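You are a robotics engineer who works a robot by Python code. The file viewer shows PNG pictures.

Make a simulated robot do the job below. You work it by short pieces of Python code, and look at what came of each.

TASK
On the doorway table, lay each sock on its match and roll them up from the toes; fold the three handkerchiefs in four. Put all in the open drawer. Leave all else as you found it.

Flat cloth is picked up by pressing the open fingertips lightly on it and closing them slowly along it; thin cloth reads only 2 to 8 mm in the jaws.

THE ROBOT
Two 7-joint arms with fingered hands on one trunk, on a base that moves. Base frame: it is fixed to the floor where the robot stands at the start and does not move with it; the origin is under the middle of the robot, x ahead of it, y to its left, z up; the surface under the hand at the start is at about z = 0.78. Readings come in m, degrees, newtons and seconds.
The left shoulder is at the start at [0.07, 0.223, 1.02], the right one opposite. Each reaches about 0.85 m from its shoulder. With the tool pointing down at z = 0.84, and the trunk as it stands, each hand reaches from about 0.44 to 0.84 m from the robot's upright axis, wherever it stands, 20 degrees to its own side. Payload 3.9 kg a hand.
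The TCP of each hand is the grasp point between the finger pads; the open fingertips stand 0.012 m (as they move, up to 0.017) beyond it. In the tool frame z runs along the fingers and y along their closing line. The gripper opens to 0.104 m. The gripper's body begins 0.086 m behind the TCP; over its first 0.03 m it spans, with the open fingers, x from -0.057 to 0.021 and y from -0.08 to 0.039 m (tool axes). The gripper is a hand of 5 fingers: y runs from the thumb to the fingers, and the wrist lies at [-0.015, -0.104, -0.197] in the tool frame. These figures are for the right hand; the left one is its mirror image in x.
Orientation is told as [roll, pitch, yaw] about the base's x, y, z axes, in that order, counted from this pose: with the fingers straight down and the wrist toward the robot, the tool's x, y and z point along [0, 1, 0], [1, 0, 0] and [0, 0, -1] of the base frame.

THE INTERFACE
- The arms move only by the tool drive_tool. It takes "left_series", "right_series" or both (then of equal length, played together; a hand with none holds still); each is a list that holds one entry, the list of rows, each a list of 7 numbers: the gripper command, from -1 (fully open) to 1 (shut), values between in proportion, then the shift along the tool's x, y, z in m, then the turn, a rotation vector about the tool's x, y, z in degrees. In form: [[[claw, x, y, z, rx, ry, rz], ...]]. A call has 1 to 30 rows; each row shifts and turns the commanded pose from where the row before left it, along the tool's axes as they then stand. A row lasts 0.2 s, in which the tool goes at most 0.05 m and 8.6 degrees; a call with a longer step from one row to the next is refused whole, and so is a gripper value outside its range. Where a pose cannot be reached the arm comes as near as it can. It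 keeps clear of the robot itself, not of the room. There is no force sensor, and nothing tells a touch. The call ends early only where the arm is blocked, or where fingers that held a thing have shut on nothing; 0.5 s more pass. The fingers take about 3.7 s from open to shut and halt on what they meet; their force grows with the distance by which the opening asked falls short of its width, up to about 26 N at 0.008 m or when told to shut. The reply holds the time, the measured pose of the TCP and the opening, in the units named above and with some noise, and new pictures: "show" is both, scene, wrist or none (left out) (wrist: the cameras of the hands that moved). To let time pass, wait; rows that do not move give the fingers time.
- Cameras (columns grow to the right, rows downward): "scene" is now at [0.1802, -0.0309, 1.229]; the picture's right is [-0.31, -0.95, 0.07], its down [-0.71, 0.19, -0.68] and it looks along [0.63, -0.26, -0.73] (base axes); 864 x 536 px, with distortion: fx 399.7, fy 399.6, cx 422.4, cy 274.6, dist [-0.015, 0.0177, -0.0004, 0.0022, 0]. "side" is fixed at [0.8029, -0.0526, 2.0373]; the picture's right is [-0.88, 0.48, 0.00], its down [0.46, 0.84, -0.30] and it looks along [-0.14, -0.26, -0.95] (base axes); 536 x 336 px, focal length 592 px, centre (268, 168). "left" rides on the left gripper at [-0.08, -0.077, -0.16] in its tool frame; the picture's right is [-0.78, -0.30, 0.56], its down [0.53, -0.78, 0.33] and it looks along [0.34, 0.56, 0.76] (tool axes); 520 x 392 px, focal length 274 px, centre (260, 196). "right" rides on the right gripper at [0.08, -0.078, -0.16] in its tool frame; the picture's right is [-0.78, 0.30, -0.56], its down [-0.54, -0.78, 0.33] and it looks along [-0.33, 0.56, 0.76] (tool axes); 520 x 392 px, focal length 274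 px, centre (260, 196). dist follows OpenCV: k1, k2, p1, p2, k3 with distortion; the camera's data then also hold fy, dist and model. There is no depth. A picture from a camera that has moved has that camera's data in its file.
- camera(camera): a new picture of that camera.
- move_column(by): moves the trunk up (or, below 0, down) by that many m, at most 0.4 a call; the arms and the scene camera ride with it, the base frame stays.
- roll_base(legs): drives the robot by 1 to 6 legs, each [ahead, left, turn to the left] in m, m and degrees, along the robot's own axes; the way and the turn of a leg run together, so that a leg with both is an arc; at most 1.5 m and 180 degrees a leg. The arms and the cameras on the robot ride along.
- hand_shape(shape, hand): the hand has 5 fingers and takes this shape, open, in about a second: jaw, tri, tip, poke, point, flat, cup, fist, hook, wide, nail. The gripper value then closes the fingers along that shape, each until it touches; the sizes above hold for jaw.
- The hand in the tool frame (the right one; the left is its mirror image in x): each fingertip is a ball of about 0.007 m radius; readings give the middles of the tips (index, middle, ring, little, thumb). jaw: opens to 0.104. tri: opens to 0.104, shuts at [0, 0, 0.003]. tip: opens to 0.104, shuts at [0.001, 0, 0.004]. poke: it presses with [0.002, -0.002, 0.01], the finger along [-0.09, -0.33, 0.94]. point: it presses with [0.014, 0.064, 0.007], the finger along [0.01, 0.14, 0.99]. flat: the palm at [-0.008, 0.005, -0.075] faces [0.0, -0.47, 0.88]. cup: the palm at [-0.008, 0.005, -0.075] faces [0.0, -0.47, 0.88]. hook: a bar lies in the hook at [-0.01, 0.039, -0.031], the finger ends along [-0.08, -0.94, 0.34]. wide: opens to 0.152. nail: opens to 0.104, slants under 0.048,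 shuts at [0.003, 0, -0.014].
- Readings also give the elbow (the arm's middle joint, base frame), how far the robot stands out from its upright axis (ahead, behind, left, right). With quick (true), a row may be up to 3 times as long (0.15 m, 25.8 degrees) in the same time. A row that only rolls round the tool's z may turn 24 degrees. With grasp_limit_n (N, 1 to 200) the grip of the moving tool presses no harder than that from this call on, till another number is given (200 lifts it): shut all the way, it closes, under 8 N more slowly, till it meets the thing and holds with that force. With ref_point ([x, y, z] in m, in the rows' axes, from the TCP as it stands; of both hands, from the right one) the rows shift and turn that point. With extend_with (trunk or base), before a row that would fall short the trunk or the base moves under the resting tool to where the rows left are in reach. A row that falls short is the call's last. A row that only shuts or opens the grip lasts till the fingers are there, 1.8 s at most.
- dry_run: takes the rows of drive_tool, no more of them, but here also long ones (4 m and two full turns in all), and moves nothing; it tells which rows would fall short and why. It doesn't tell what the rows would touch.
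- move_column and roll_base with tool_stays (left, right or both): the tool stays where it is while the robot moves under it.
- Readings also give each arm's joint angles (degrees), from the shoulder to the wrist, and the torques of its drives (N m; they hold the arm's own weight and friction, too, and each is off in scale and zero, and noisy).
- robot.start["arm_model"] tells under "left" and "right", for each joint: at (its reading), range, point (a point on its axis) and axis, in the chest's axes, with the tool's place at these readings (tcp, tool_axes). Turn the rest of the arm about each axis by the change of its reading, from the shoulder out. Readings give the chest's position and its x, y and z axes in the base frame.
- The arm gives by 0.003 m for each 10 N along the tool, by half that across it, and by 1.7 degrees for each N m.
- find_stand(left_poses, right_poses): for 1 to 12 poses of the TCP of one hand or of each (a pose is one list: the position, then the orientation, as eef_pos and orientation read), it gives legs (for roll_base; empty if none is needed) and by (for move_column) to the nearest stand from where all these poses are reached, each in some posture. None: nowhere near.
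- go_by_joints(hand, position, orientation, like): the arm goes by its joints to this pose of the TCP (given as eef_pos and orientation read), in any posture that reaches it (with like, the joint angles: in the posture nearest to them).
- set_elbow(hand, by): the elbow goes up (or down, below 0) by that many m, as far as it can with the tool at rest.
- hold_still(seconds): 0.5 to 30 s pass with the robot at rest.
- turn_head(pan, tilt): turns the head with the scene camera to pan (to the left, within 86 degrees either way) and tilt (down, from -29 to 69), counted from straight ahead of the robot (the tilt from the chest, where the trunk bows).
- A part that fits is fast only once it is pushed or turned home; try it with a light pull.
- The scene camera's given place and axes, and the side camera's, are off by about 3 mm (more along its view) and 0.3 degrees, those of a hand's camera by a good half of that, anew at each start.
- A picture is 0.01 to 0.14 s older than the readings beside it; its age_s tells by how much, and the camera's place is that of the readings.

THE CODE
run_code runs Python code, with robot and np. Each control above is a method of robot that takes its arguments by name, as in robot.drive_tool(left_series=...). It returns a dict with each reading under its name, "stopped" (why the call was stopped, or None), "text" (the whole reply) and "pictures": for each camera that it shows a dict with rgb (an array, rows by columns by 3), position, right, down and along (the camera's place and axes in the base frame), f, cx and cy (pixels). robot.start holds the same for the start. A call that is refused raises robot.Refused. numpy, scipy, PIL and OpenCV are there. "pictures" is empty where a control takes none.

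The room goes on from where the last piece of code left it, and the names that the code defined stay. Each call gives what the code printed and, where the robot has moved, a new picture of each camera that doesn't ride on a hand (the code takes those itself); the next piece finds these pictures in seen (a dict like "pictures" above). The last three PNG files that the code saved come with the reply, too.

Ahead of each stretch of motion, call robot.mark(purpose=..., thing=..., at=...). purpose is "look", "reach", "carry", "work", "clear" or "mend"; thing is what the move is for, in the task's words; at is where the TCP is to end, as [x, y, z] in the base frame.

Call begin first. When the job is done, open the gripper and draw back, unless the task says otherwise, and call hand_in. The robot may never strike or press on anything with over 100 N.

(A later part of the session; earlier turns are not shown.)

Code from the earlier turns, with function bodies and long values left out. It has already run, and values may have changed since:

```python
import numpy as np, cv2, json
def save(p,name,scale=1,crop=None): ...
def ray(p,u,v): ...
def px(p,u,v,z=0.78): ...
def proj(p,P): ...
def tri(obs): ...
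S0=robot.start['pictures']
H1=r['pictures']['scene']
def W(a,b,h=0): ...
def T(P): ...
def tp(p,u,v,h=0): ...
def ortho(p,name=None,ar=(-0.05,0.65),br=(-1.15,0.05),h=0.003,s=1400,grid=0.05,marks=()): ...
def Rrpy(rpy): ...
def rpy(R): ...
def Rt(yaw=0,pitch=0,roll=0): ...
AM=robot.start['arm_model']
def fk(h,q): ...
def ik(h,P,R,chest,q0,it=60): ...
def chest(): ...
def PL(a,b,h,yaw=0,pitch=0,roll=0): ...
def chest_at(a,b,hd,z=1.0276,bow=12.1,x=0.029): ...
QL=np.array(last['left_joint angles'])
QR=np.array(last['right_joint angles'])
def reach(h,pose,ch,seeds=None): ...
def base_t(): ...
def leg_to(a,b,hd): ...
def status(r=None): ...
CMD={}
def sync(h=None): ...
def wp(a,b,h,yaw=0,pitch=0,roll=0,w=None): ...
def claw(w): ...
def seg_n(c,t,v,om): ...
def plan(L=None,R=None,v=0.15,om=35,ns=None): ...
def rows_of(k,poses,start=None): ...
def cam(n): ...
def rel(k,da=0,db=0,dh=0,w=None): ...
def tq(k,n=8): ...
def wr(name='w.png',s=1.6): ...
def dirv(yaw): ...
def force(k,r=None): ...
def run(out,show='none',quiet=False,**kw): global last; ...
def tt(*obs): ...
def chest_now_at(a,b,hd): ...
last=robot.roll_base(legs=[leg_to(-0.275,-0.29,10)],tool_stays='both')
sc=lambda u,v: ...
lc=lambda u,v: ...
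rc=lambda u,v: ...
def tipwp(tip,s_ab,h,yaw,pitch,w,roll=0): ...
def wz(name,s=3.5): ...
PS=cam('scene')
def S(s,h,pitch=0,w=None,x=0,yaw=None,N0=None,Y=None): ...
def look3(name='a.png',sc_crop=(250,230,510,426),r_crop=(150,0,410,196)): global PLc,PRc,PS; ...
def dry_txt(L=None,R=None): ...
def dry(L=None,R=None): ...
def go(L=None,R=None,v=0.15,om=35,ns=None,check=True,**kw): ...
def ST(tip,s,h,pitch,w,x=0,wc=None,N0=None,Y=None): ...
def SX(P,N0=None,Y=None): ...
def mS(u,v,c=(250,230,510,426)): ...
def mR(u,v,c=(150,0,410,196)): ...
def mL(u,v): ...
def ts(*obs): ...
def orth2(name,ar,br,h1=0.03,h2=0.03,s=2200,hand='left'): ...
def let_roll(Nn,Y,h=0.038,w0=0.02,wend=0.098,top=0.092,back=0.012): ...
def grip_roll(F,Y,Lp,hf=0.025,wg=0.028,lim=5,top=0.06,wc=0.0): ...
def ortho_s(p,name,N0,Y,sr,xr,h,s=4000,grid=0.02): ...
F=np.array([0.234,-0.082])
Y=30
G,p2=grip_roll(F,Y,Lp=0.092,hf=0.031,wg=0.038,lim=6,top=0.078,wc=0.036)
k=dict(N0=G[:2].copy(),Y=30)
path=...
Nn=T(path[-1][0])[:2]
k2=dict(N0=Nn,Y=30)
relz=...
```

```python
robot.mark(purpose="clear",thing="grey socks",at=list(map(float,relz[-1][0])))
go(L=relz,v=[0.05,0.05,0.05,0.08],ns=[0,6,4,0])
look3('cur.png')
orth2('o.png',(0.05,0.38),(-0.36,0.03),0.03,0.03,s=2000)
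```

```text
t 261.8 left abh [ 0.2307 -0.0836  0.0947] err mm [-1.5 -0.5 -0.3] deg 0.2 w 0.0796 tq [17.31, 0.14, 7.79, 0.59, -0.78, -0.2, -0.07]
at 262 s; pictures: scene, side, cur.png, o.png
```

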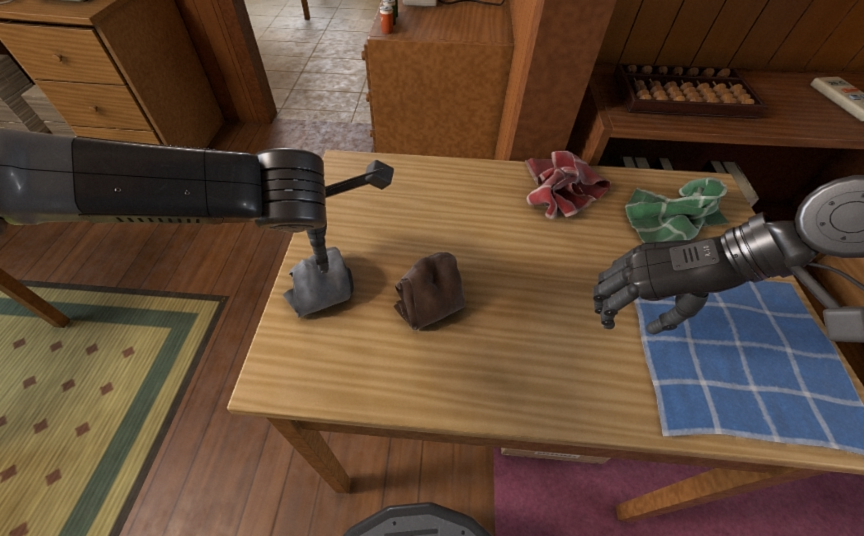

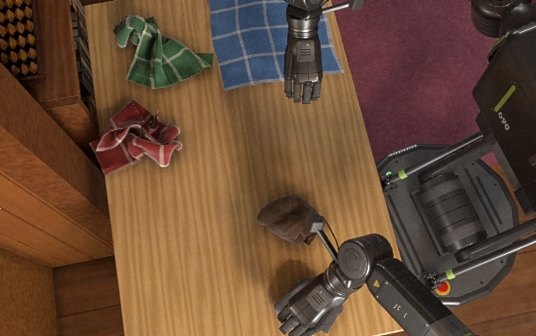

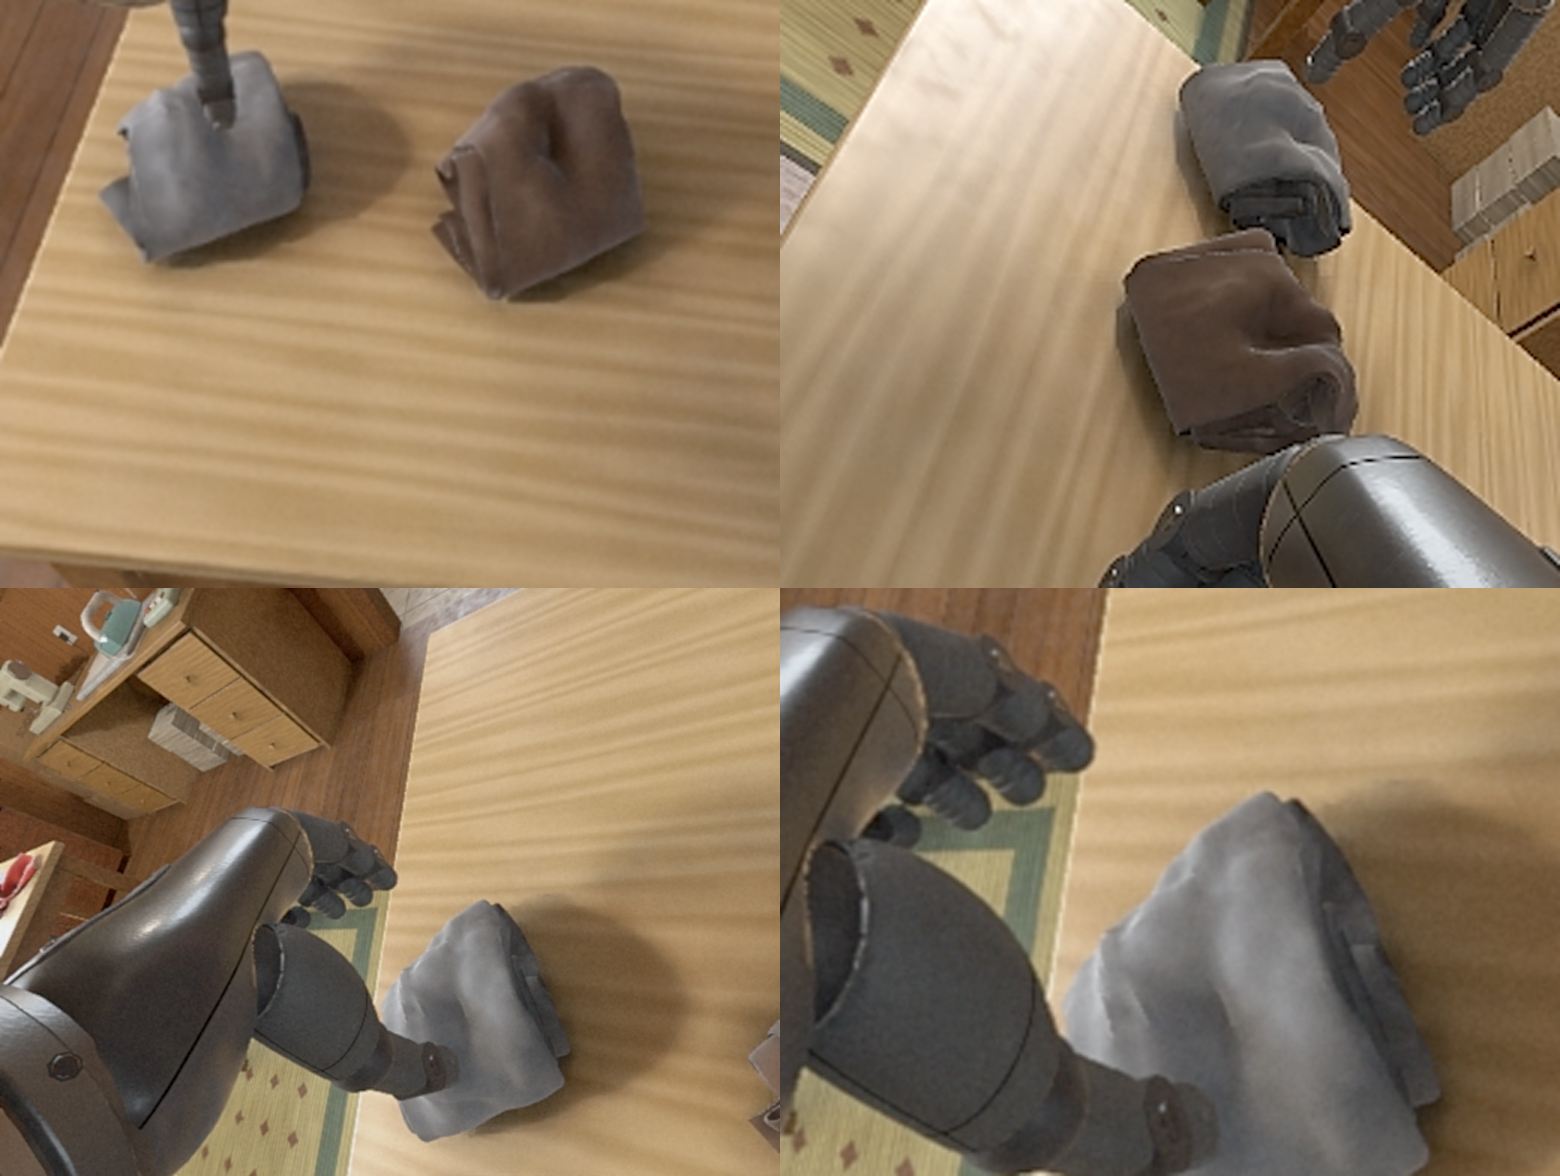

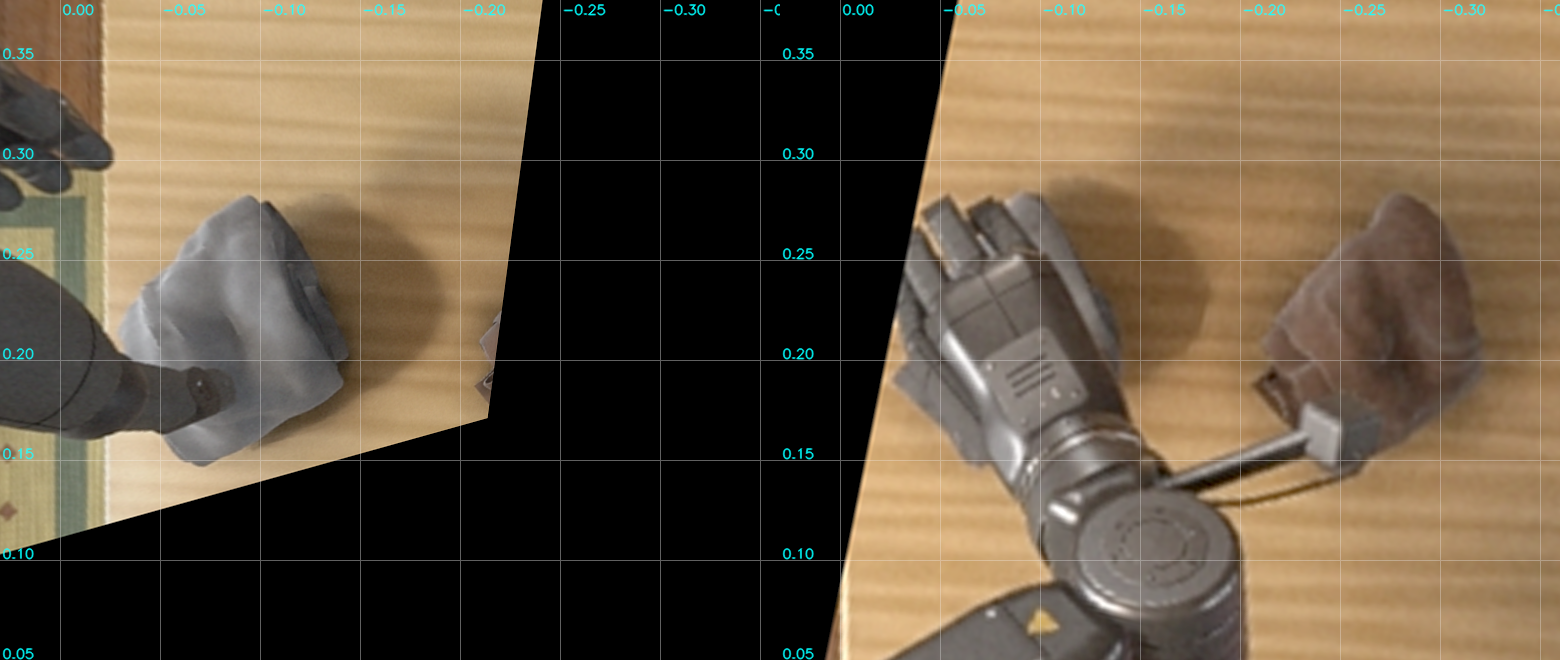

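```python
save(H1,'h1.png',1.6)
save(S0['scene'],'s0.png',1.4)
PSd=cam('side')
a=ortho(PSd,None,ar=(-0.03,0.66),br=(-0.93,-0.3),s=1400,h=0.02,grid=0.05); b=ortho(PS,None,ar=(-0.03,0.66),br=(-0.93,-0.3),s=1400,h=0.02,grid=0.05)
save(np.hstack([a,b]),'o.png')
print(last['text'])
```

```text
time: 261.8
left_eef_pos: [0.7021, -0.0991, 0.8747]
left_orientation: [0.0, -2.1, 12.3]
left_width: 0.0796
left_shape: jaw
left_fingertips: [[-0.0065, 0.0473, 0.0042], [0.0108, 0.0468, 0.0041], [0.0277, 0.0471, -0.0002], [0.0423, 0.0441, -0.0132], [0.0005, -0.0484, 0.0027]]
left_joint angles: [104.0, 28.1, -113.7, 104.5, 53.5, -76.5, 106.1]
left_joint torques: [17.31, 0.14, 7.79, 0.59, -0.78, -0.2, -0.07]
left_elbow: [0.528, 0.171, 1.173]
right_eef_pos: [0.4628, -0.4913, 0.8896]
right_orientation: [0.2, -0.2, 64.3]
right_width: 0.0396
right_shape: jaw
right_fingertips: [[0.006, 0.0273, 0.0047], [-0.0105, 0.0272, 0.0047], [-0.0273, 0.0274, 0.0002], [-0.0428, 0.0287, -0.0117], [-0.0006, -0.0282, 0.0025]]
right_joint angles: [73.1, 87.2, -76.6, 119.1, 113.0, -56.9, -49.7]
right_joint torques: [6.15, 3.38, 7.07, 0.36, 0.59, 0.49, 0.07]
right_elbow: [0.149, -0.697, 1.123]
left joints allow a turn about the tool's z of: [60.0, -100.0]
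trunk travel left (down, up): [-0.249, 0.143]
robot x, y, heading: [0.1592, -0.1451, -7.6]
stands out: [0.6, 0.39, 0.43, 0.62]
chest position: [0.1487, -0.1442, 1.1334]
chest axes: [[0.9883, -0.1325, -0.0753], [0.133, 0.9911, 0.0013], [0.0744, -0.0113, 0.9972]]
head pan, tilt: [-5.1, 48.0]
at 262 s; pictures: h1.png, s0.png, o.png
```

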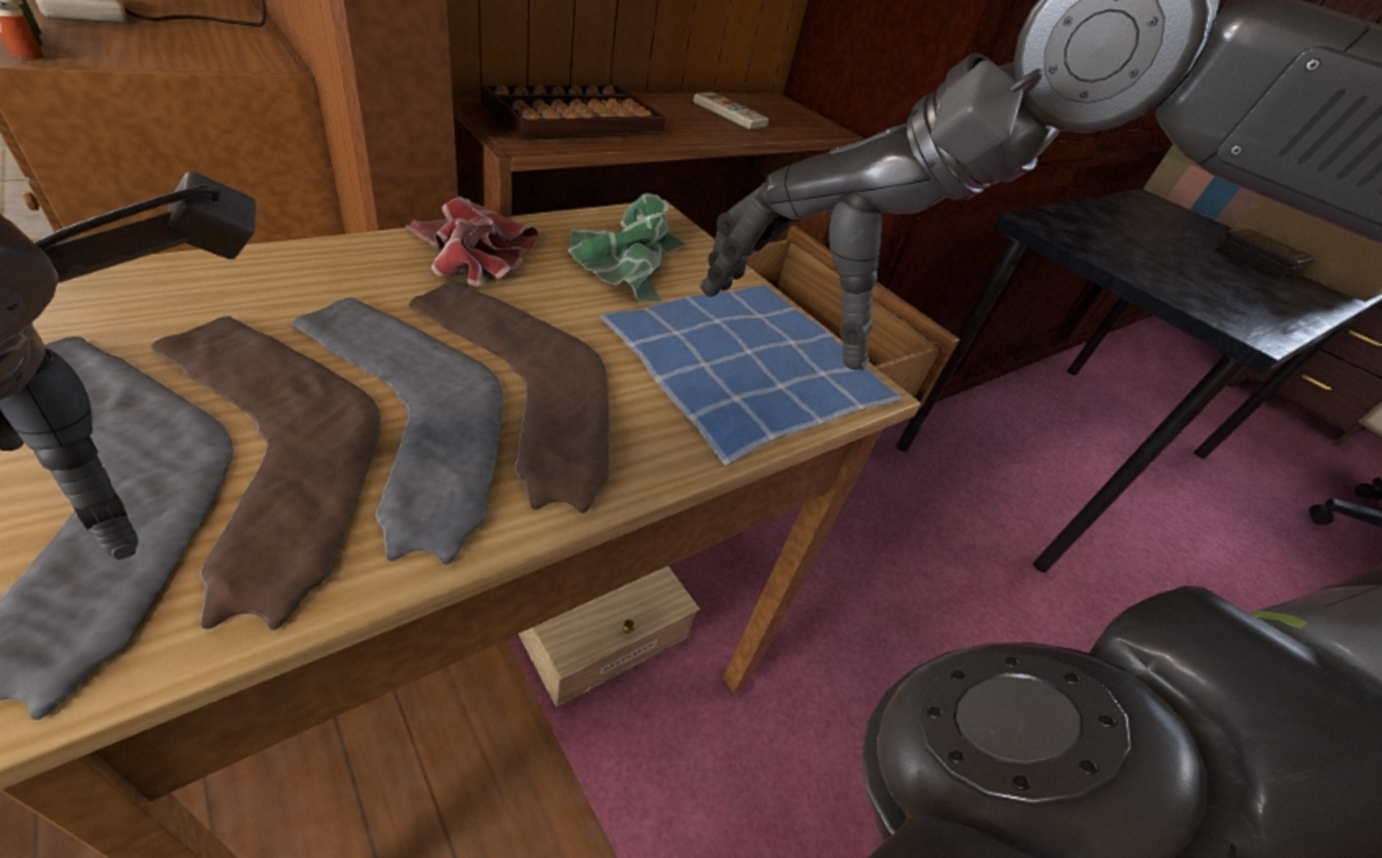

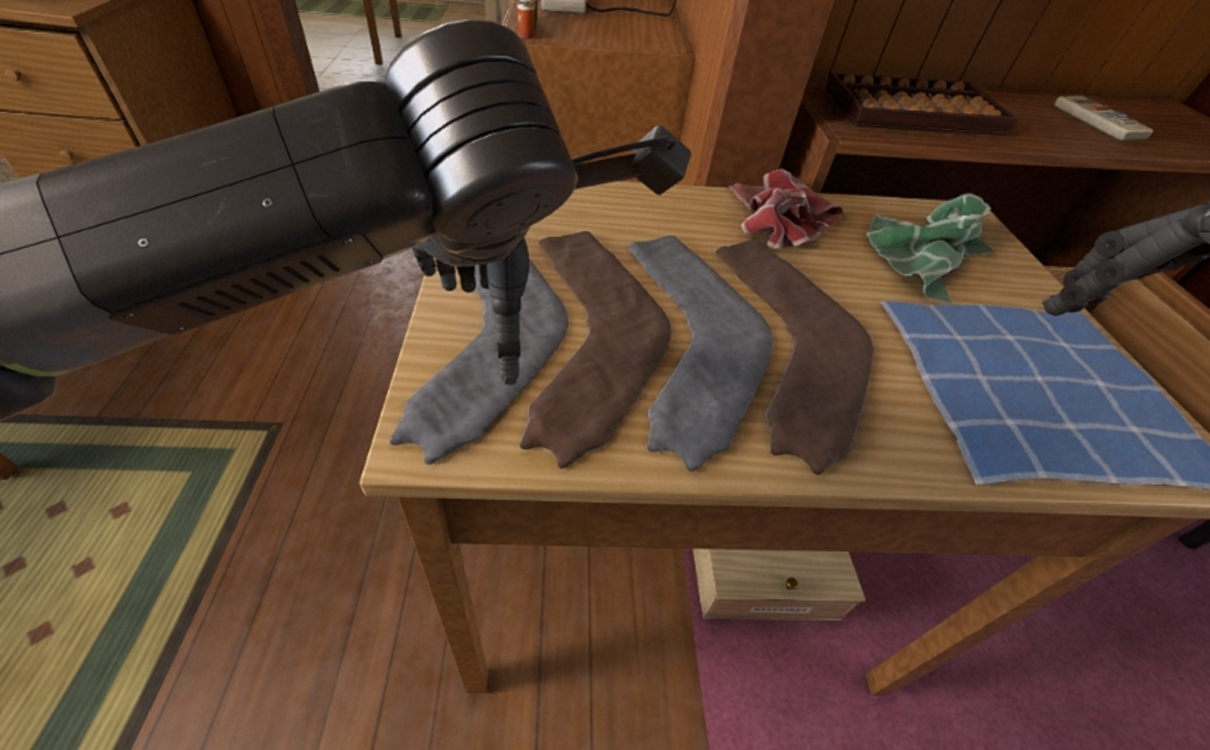

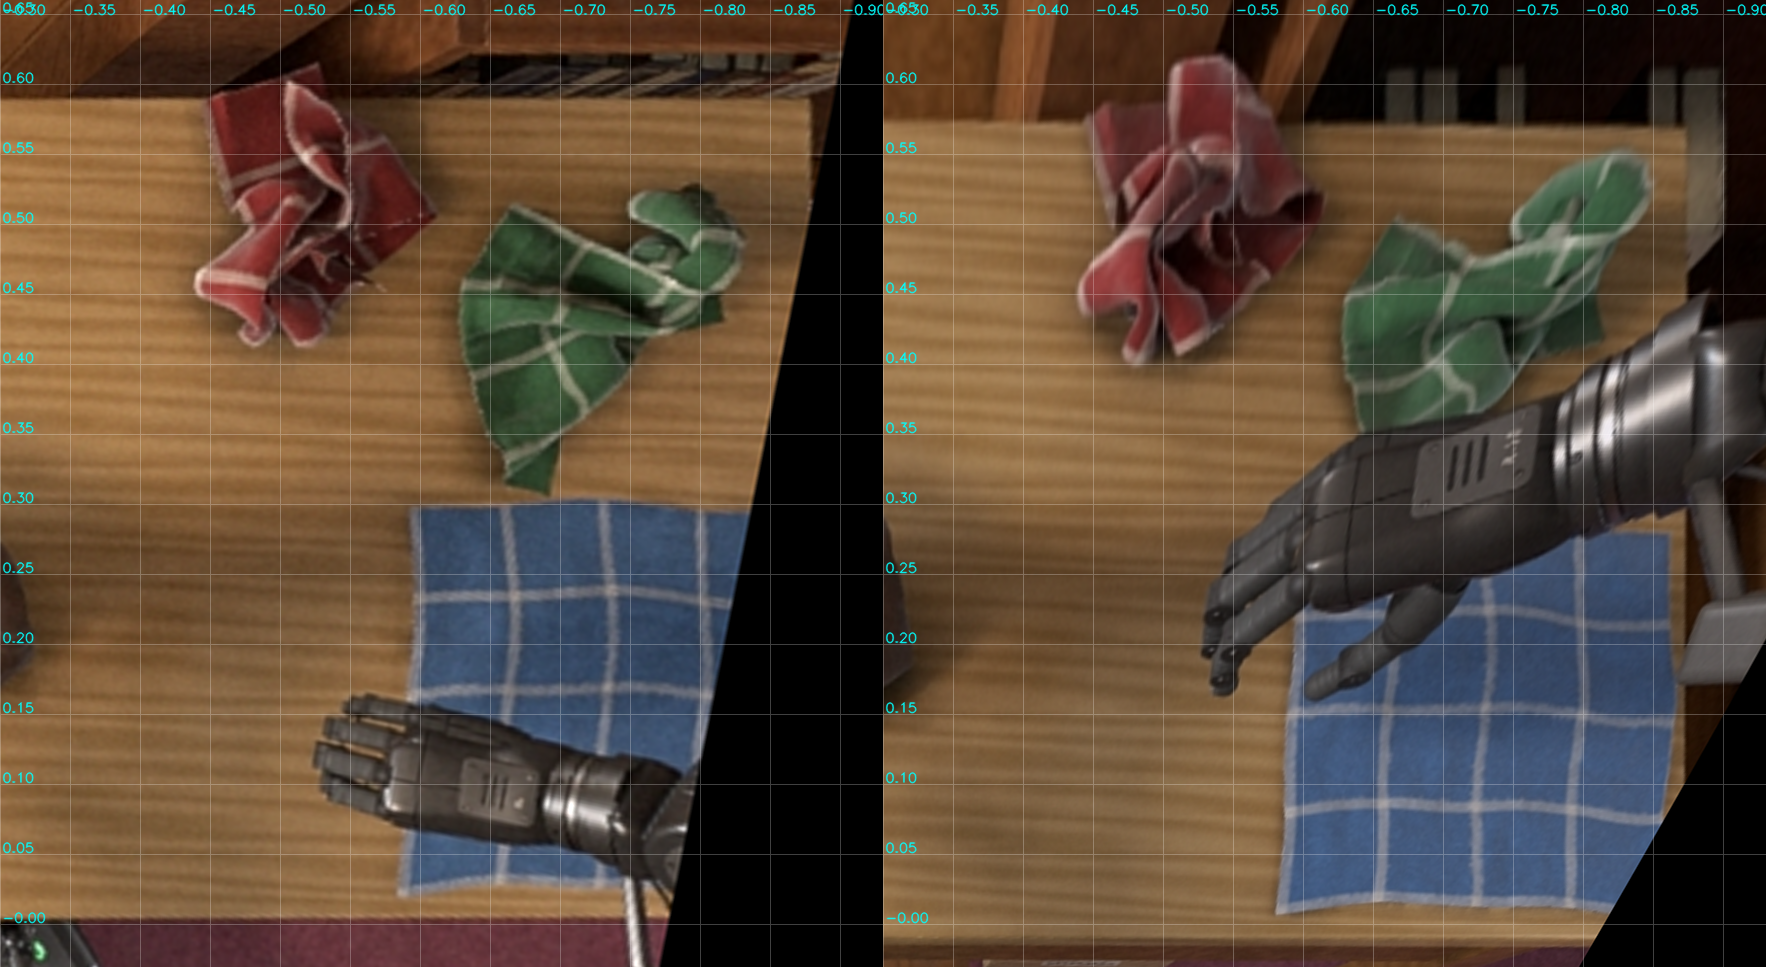

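```python
for n,(u,v,h) in dict(foot1=(1043,568,-0.78),foot2=(903,448,-0.78),foot3=(1200,455,-0.78),foot4=(1074,372,-0.78),tleg=(733,690,-0.78),box1=(560,704,-0.78),box2=(690,637,-0.78),desk1=(1278,362,-0.04),desk2=(998,214,-0.04),chair=(1322,522,-0.78),dr1=(957,340,-0.025),dr2=(793,228,-0.025),dr3=(938,345,-0.035),dr4=(787,238,-0.035)).items():
    print(n,tp(H1,u/1.6,v/1.6,h))
print(AM['left']['range'],AM['right']['range'])
print(QL,QR)
```

```text
foot1 [-0.1201 -1.7957 -0.78  ]
foot2 [ 0.3854 -1.7978 -0.78  ]
foot3 [-0.1153 -2.8306 -0.78  ]
foot4 [ 0.3857 -2.8507 -0.78  ]
tleg [ 0.0302 -0.8377 -0.78  ]
box1 [ 0.177  -0.5178 -0.78  ]
box2 [ 0.1728 -0.8275 -0.78  ]
desk1 [-0.1751 -1.7322 -0.04  ]
desk2 [ 0.4401 -1.7462 -0.04  ]
chair [-0.4741 -2.8841 -0.78  ]
dr1 [ 0.1004 -1.124  -0.025 ]
dr2 [ 0.4903 -1.1225 -0.025 ]
dr3 [ 0.1113 -1.0968 -0.035 ]
dr4 [ 0.4758 -1.098  -0.035 ]
[[-66.0, 170.0], [-23.0, 147.0], [-147.0, 147.0], [2.0, 144.0], [-164.0, 164.0], [-115.0, 115.0], [-172.0, 172.0]] [[-66.0, 170.0], [-23.0, 147.0], [-147.0, 147.0], [2.0, 144.0], [-164.0, 164.0], [-115.0, 115.0], [-172.0, 172.0]]
[106.2   3.6 -77.8  89.1  56.8 -97.8  79.6] [ 64.9 134.7 -36.1 123.8 123.  -58.2   3.3]
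at 262 s; pictures: none, as the robot has not moved
```

```python
qL=last['left_joint angles']; qR=last['right_joint angles']
def chain(h,poses,ch,q0):
    q=np.array(q0,float); 
    for p in poses:
        q,e,el=ik(h,W(*p[:3]),Rt(*p[3:]),ch,q)
        print('  ',h,p,'e %.4f'%e,np.round(q).astype(int),'elbow',np.round(T(el),2))
for bs in [(-0.40,-0.72,0),(-0.35,-0.72,0)]:
    ch=chest_now_at(*bs); print(bs)
    chain('left',[(0.28,-0.622,0.08,0,0),(0.28,-0.622,0.01,0,0),(0.16,-0.62,0.14,0,-15),(0.04,-0.615,0.03,0,-35),(-0.03,-0.615,0.06,0,-35)],ch,qL)
    chain('right',[(0.28,-0.858,0.08,0,0),(0.28,-0.858,0.01,0,0),(0.16,-0.855,0.14,0,-15),(0.04,-0.852,0.03,0,-35),(-0.03,-0.852,0.06,0,-35),(0.09,-0.62,0.08,90,0),(0.09,-0.62,0.01,90,0),(0.09,-0.74,0.14,90,-15),(0.09,-0.86,0.03,90,-35)],ch,qR)
```

```text
(-0.4, -0.72, 0)
   left (0.28, -0.622, 0.08, 0, 0) e 0.0003 [  97   16 -111   62   70  -50   59] elbow [-0.05 -0.42  0.36]
   left (0.28, -0.622, 0.01, 0, 0) e 0.0001 [  90   13 -113   56   66  -44   62] elbow [-0.05 -0.44  0.32]
   left (0.16, -0.62, 0.14, 0, -15) e 0.0000 [ 108   32 -115  109   39  -65   98] elbow [-0.09 -0.34  0.41]
   left (0.04, -0.615, 0.03, 0, -35) e 0.0000 [  85   28 -131  126  -11  -98  124] elbow [-0.08 -0.35  0.29]
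   left (-0.03, -0.615, 0.06, 0, -35) e 0.0001 [  76   31 -125  139  -19 -112  114] elbow [-0.1  -0.34  0.25]
   right (0.28, -0.858, 0.08, 0, 0) e 0.0000 [ 82  23 -81  64  52 -61  47] elbow [-0.07 -1.05  0.29]
   right (0.28, -0.858, 0.01, 0, 0) e 0.0001 [ 76  21 -83  59  48 -54  48] elbow [-0.07 -1.04  0.26]
   right (0.16, -0.855, 0.14, 0, -15) e 0.0000 [ 80  42 -82 112  31 -75  74] elbow [-0.12 -1.14  0.29]
   right (0.04, -0.852, 0.03, 0, -35) e 0.0001 [ 55  46 -98 128 -27 -85  99] elbow [-0.18 -1.16  0.2 ]
   right (-0.03, -0.852, 0.06, 0, -35) e 0.0008 [  52   47 -102  141  -33  -97   95] elbow [-0.2  -1.17  0.19]
   right (0.09, -0.62, 0.08, 90, 0) e 0.0000 [  96    9 -107   74  121  -43  -40] elbow [-0.04 -0.98  0.36]
   right (0.09, -0.62, 0.01, 90, 0) e 0.0001 [  89    8 -109   69  119  -39  -44] elbow [-0.05 -0.97  0.31]
   right (0.09, -0.74, 0.14, 90, -15) e 0.0000 [ 92  36 -96  88 131 -46 -57] elbow [-0.09 -1.12  0.34]
   right (0.09, -0.86, 0.03, 90, -35) e 0.0000 [  63   46  -79   71  152  -61 -101] elbow [-0.16 -1.16  0.23]
(-0.35, -0.72, 0)
   left (0.28, -0.622, 0.08, 0, 0) e 0.0000 [ 100   22 -113   78   63  -53   72] elbow [-0.01 -0.39  0.37]
   left (0.28, -0.622, 0.01, 0, 0) e 0.0001 [  93   20 -116   74   56  -48   76] elbow [-0.01 -0.4   0.33]
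   left (0.16, -0.62, 0.14, 0, -15) e 0.0000 [ 108   34 -115  120   36  -73  102] elbow [-0.05 -0.33  0.41]
   left (0.04, -0.615, 0.03, 0, -35) e 0.0000 [  82   26 -135  132  -14 -109  126] elbow [-0.03 -0.37  0.27]
   left (-0.03, -0.615, 0.06, 0, -35) e 0.0122 [  49   35 -110  141  -41 -112   93] elbow [-0.13 -0.32  0.15]
   right (0.28, -0.858, 0.08, 0, 0) e 0.0000 [ 80  30 -80  81  48 -67  55] elbow [-0.04 -1.09  0.28]
   right (0.28, -0.858, 0.01, 0, 0) e 0.0001 [ 74  29 -83  76  42 -60  58] elbow [-0.04 -1.08  0.25]
   right (0.16, -0.855, 0.14, 0, -15) e 0.0002 [ 78  45 -80 122  28 -82  78] elbow [-0.08 -1.16  0.28]
   right (0.04, -0.852, 0.03, 0, -35) e 0.0003 [  52   46 -102  134  -33  -92   98] elbow [-0.15 -1.17  0.19]
   right (-0.03, -0.852, 0.06, 0, -35) e 0.0220 [  53   41 -116  141  -43 -110  100] elbow [-0.13 -1.14  0.17]
   right (0.09, -0.62, 0.08, 90, 0) e 0.0000 [ 121   -4 -144   87   14   22   96] elbow [-0.02 -0.9   0.49]
   right (0.09, -0.62, 0.01, 90, 0) e 0.0000 [ 110   -5 -144   83   10   17   94] elbow [-0.   -0.9   0.43]
   right (0.09, -0.74, 0.14, 90, -15) e 0.0000 [ 122   29 -138  101    7   28   84] elbow [-0.05 -1.09  0.47]
   right (0.09, -0.86, 0.03, 90, -35) e 0.0000 [  89   50 -125   85    8   51   54] elbow [-0.1  -1.18  0.32]
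at 262 s; pictures: none, as the robot has not moved
```

```python
robot.mark(purpose="reach",thing="blue handkerchief",at=list(map(float,W(0.16,-0.56,0.13))))
go(L=[wp(0.24,-0.075,0.13,15,0,0,0.06)],v=0.12)
leg=leg_to(-0.39,-0.69,0); print(leg)
last=robot.roll_base(legs=[leg]); print(last['stopped']); sync(); status(); print(base_t())
PS=cam('scene'); PSd=cam('side')
a=ortho(PSd,None,ar=(-0.03,0.62),br=(-0.93,-0.4),s=1400,h=0.003,grid=0.05); b=ortho(PS,None,ar=(-0.03,0.62),br=(-1.18,-0.4),s=1400,h=0.003,grid=0.05)
save(np.hstack([a,b]),'o.png'); save(PS,'scene.png',1.7)
```

```text
t 263.4 left abh [ 0.2392 -0.0753  0.1302] err mm [-0.8 -0.3  0.2] deg 0.5 w 0.0576 tq [17.26, -1.27, 7.82, 0.09, -0.92, 0.05, -0.02]
[-0.1509792069985781, -0.38820173891105864, -9.9]
None
t 266.5 stopped None
left abh [ 0.1502 -0.5748  0.1304] rpy [ 0.1 -0.5  5.1] w 0.06 q [107.7, 34.1, -111.6, 104.9, 58.2, -66.7, 86.4] tq [17.02, -0.69, 8.01, -0.06, -0.87, 0.13, -0.01]
right abh [-0.0437 -1.0021  0.1095] rpy [ 0.2 -0.3 72. ] w 0.0396 q [73.1, 87.3, -76.6, 119.0, 113.1, -56.9, -49.8] tq [6.21, 4.07, 7.24, 0.59, 0.61, 0.51, 0.07]
[-0.39488351 -0.69700319  0.5       ]
at 267 s; pictures: scene, side, o.png, scene.png
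```

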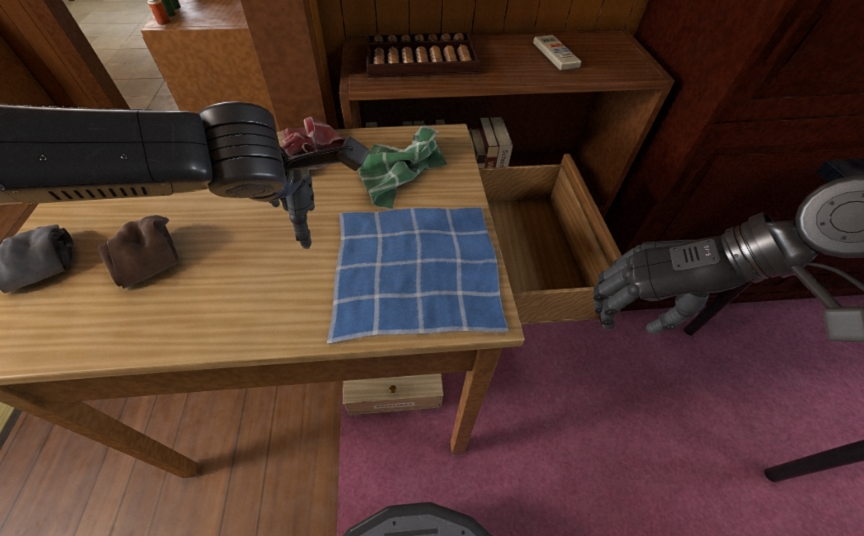

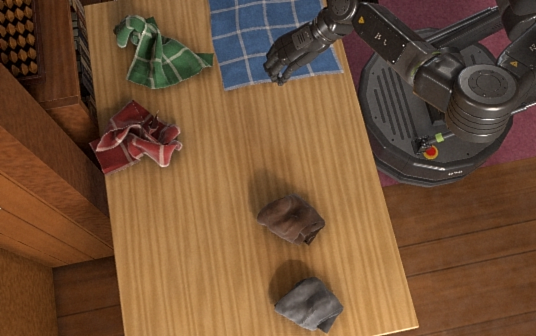

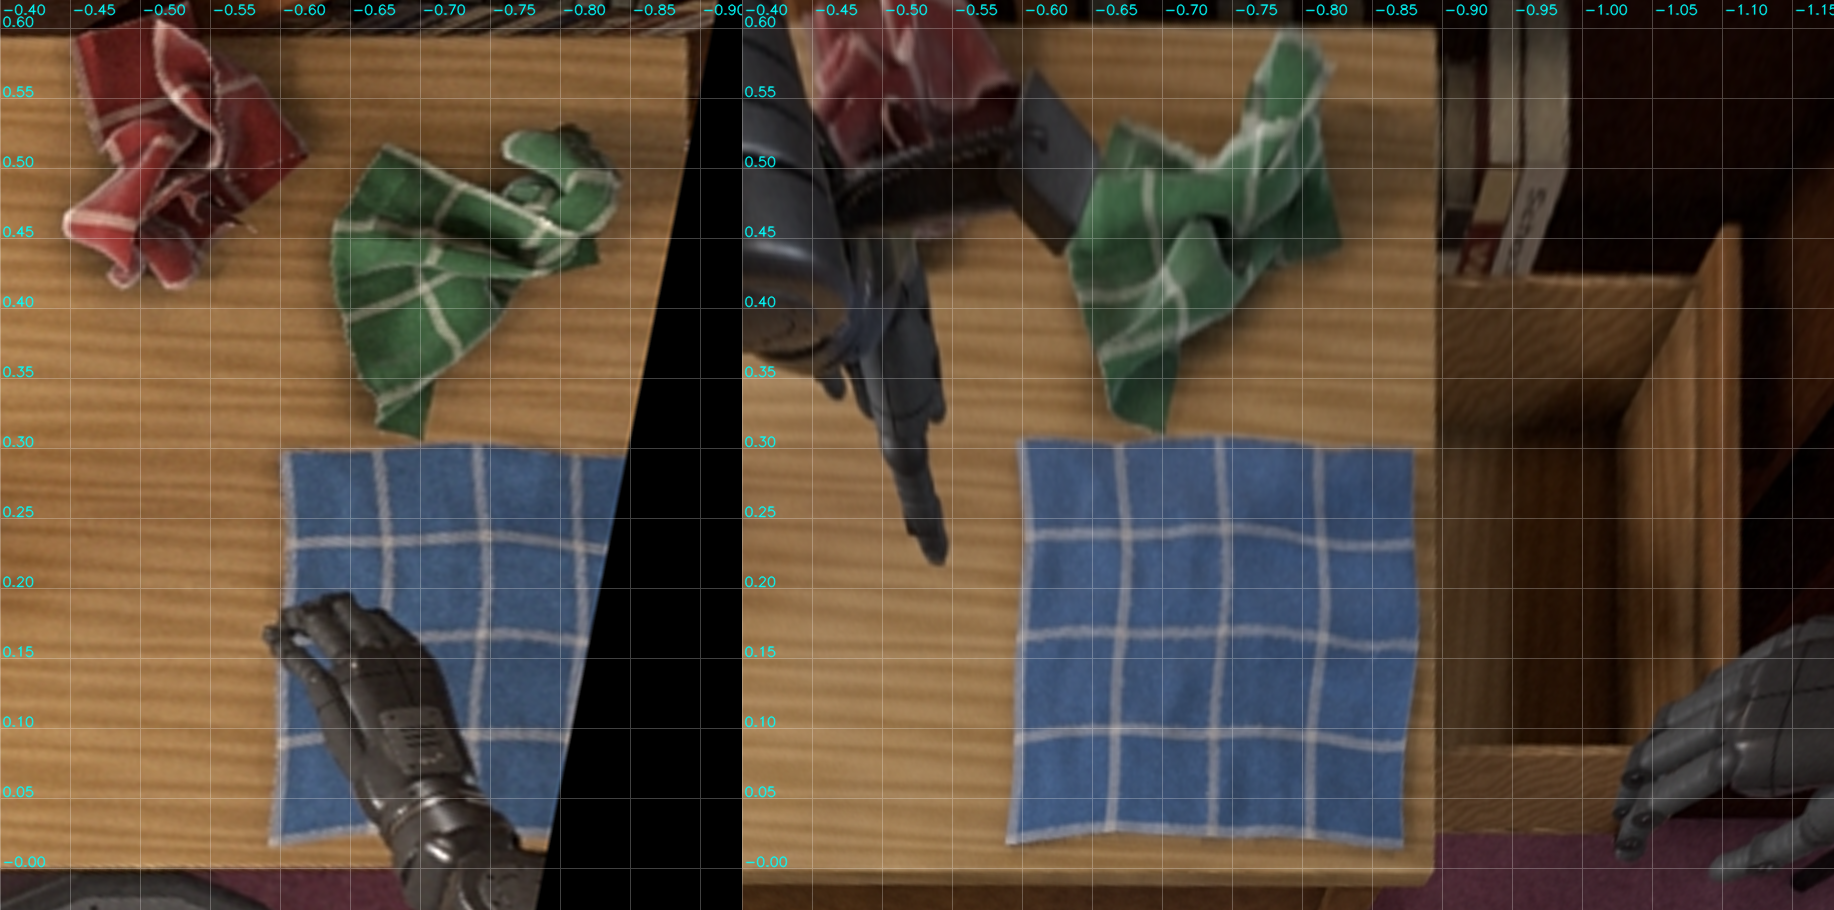

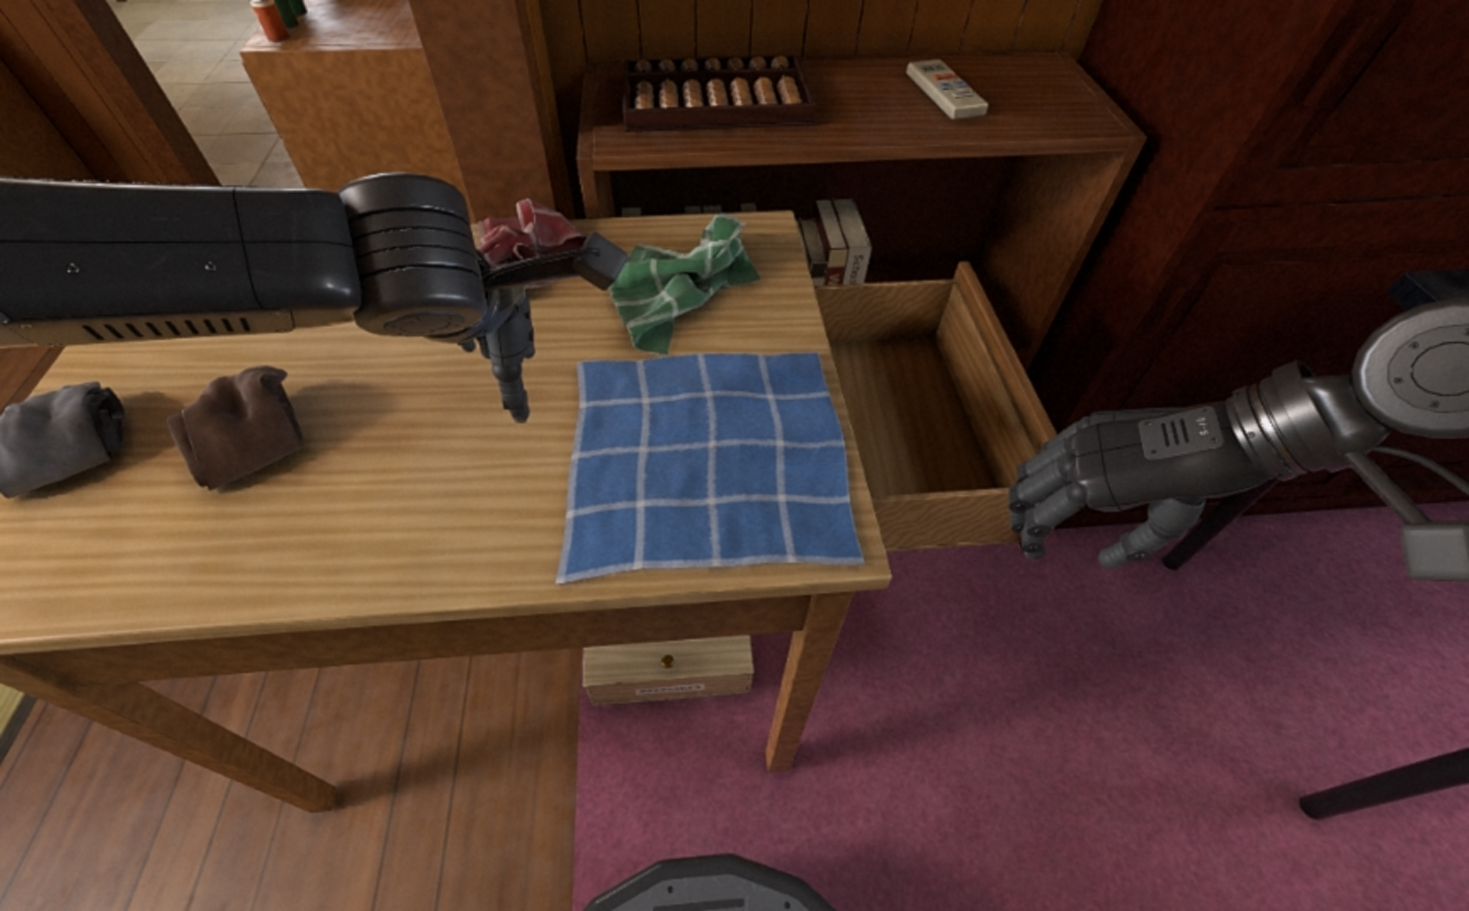

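```python
H2=PS
def pinch_poses(E,yaw,outer='f',w0=0.046,off=0.008,h=0.0095,keep=1.0,wend=0.0):
    """E: edge point (a,b); the outer tip stands off beyond it. gives start and shut TCP (a,b)"""
    d=dirv(yaw)*(1 if outer=='f' else -1)      # outward
    c0=np.array(E)+d*(off-(w0/2+0.007)); c1=c0-d*keep*(w0-0.004)/2
    return c0,c1
EL=(0.302,-0.622); ER=(0.298,-0.857)
cL0,cL1=pinch_poses(EL,0); cR0,cR1=pinch_poses(ER,0); print(cL0,cL1,cR0,cR1)
robot.mark(purpose="reach",thing="blue handkerchief",at=list(map(float,W(*cR0,0.01))))
go(L=[wp(0.225,-0.605,0.095,2,0,0,0.05),wp(*cL0,0.034,0,0,0,0.046)],R=[wp(0.2,-0.89,0.09,15,0,0,0.046),wp(*cR0,0.034,0,0,0,0.046)],v=[0.2,0.14],om=40)
status()
PLc=cam('left'); PRc=cam('right')
def tips(h):
    P=np.array(last[h+'_eef_pos']); R=Rrpy(last[h+'_orientation']); return np.array([T(P+R@np.array(t)) for t in last[h+'_fingertips']])
print(np.round(tips('left'),3),np.round(tips('right'),3))
a=ortho(PLc,None,ar=(0.18,0.38),br=(-0.74,-0.54),s=3500,h=0.003,grid=0.02,marks=tips('left')); b=ortho(PRc,None,ar=(0.18,0.38),br=(-0.94,-0.74),s=3500,h=0.003,grid=0.02,marks=tips('right'))
save(np.hstack([a,b]),'o.png'); wr('w.png')
```

```text
[ 0.28  -0.622] [ 0.259 -0.622] [ 0.276 -0.857] [ 0.255 -0.857]
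t 269.8 left abh [ 0.2804 -0.6211  0.0338] err mm [ 0.4  0.9 -0.2] deg 0.2 w 0.0456 tq [20.44, -0.4, 6.94, 0.04, -0.64, 0.42, 0.03]
t 269.8 right abh [ 0.276  -0.8562  0.0338] err mm [-0.   0.8 -0.2] deg 0.2 w 0.0448 tq [17.06, 0.46, 6.97, 1.46, -0.48, 0.49, 0.08]
t 269.8 stopped None
left abh [ 0.2804 -0.6211  0.0338] rpy [-0.1 -0.1 -0.2] w 0.0456 q [91.9, 14.0, -110.5, 61.0, 63.2, -48.2, 64.5] tq [20.44, -0.4, 6.94, 0.04, -0.64, 0.42, 0.03]
right abh [ 0.276  -0.8562  0.0338] rpy [-0.2  0.1 -0.1] w 0.0448 q [77.2, 26.6, -81.5, 67.4, 48.1, -58.2, 49.5] tq [17.06, 0.46, 6.97, 1.46, -0.48, 0.49, 0.08]
[[ 0.31  -0.627  0.03 ]
 [ 0.31  -0.611  0.03 ]
 [ 0.312 -0.594  0.033]
 [ 0.313 -0.578  0.046]
 [ 0.25  -0.622  0.031]] [[ 0.305 -0.85   0.029]
 [ 0.306 -0.868  0.03 ]
 [ 0.307 -0.884  0.034]
 [ 0.308 -0.899  0.046]
 [ 0.245 -0.856  0.03 ]]
at 270 s; pictures: scene, side, o.png, w.png
```

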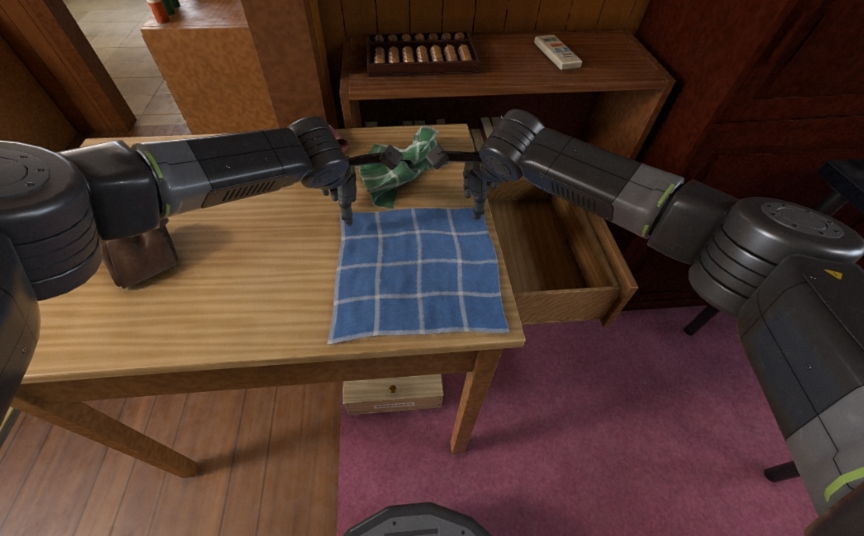

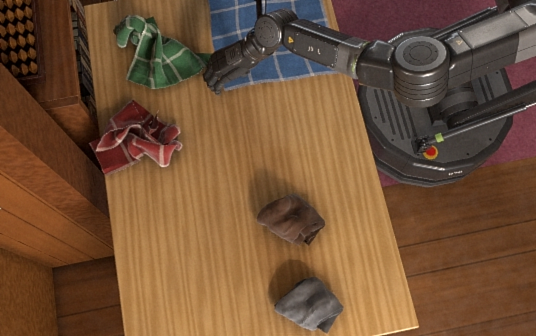

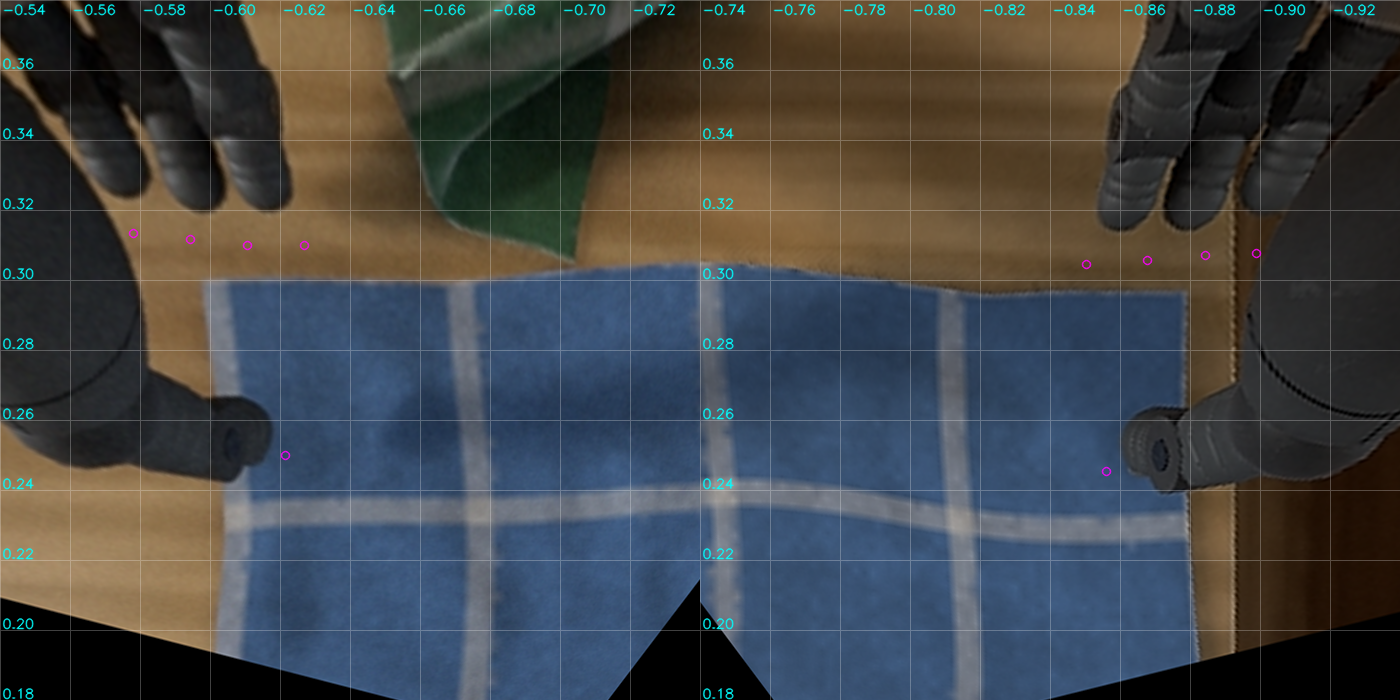

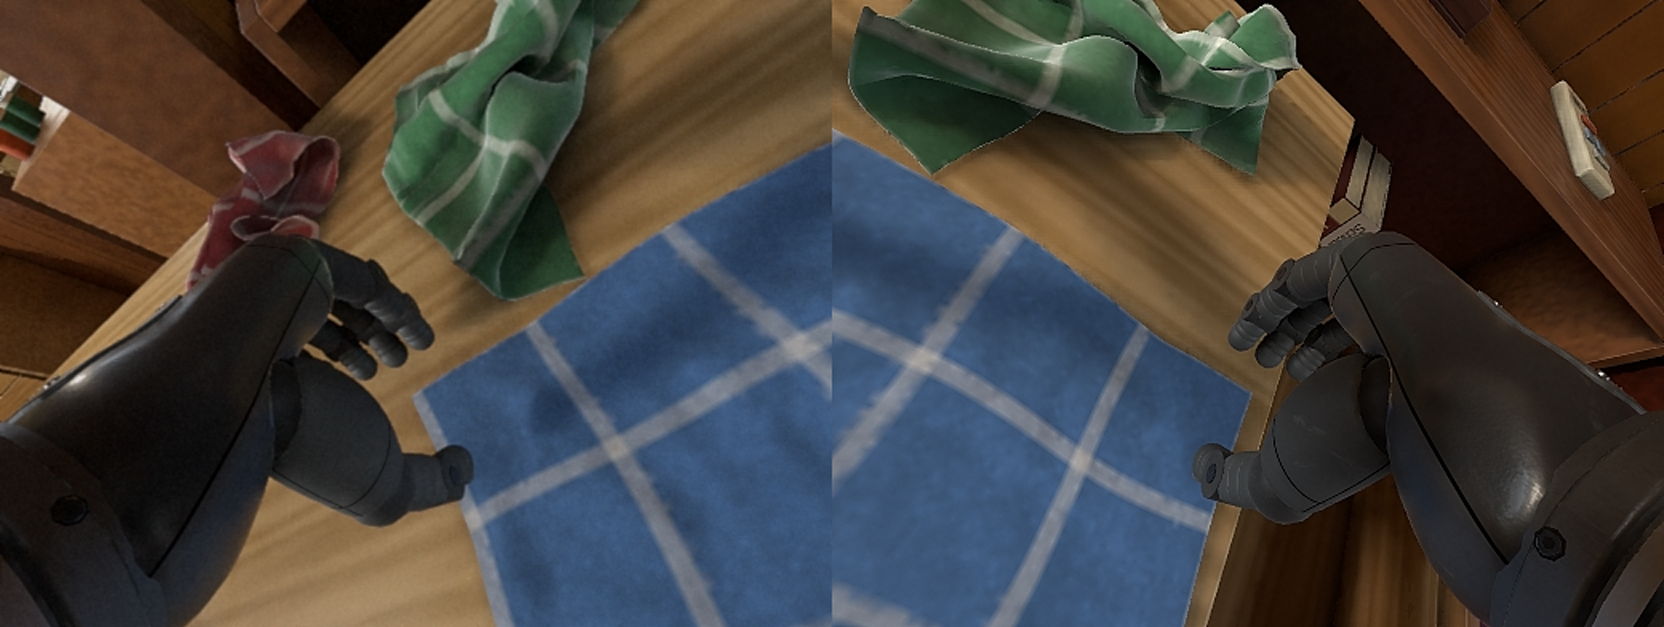

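```python
H3=cam('scene'); GL0,GR0=PLc,PRc
EL=(0.300,-0.622); ER=(0.2965,-0.857)
cL0,cL1=pinch_poses(EL,0); cR0,cR1=pinch_poses(ER,0)
go(L=[wp(*cL0,0.016,0,0,0,0.046),wp(*cL0,0.0097,0,0,0,0.046),wp(*cL1,0.0097,0,0,0,0.0),None],
   R=[wp(*cR0,0.016,0,0,0,0.046),wp(*cR0,0.0097,0,0,0,0.046),wp(*cR1,0.0097,0,0,0,0.0),None],v=[0.05,0.02,0.05,0.05],ns=[0,2,10,2],grasp_limit_n=12)
print(np.round(tips('left'),3),np.round(tips('right'),3))
wr('w.png'); wz('z.png')
```

```text
t 273.5 left abh [ 0.2573 -0.6211  0.0118] err mm [0.3 0.9 2.1] deg 0.4 w 0.008 tq [17.57, 0.14, 5.8, 0.65, -0.25, 0.11, -0.12]
t 273.5 right abh [ 0.2524 -0.8559  0.0111] err mm [-1.1  1.1  1.4] deg 0.1 w 0.0072 tq [14.92, 0.82, 5.81, 1.25, -0.16, 0.15, -0.03]
[[ 0.267 -0.628  0.007]
 [ 0.265 -0.611  0.009]
 [ 0.265 -0.594  0.011]
 [ 0.267 -0.578  0.024]
 [ 0.254 -0.622  0.011]] [[ 0.261 -0.85   0.008]
 [ 0.259 -0.867  0.008]
 [ 0.258 -0.883  0.011]
 [ 0.26  -0.898  0.024]
 [ 0.251 -0.855  0.01 ]]
at 274 s; pictures: scene, side, w.png, z.png
```

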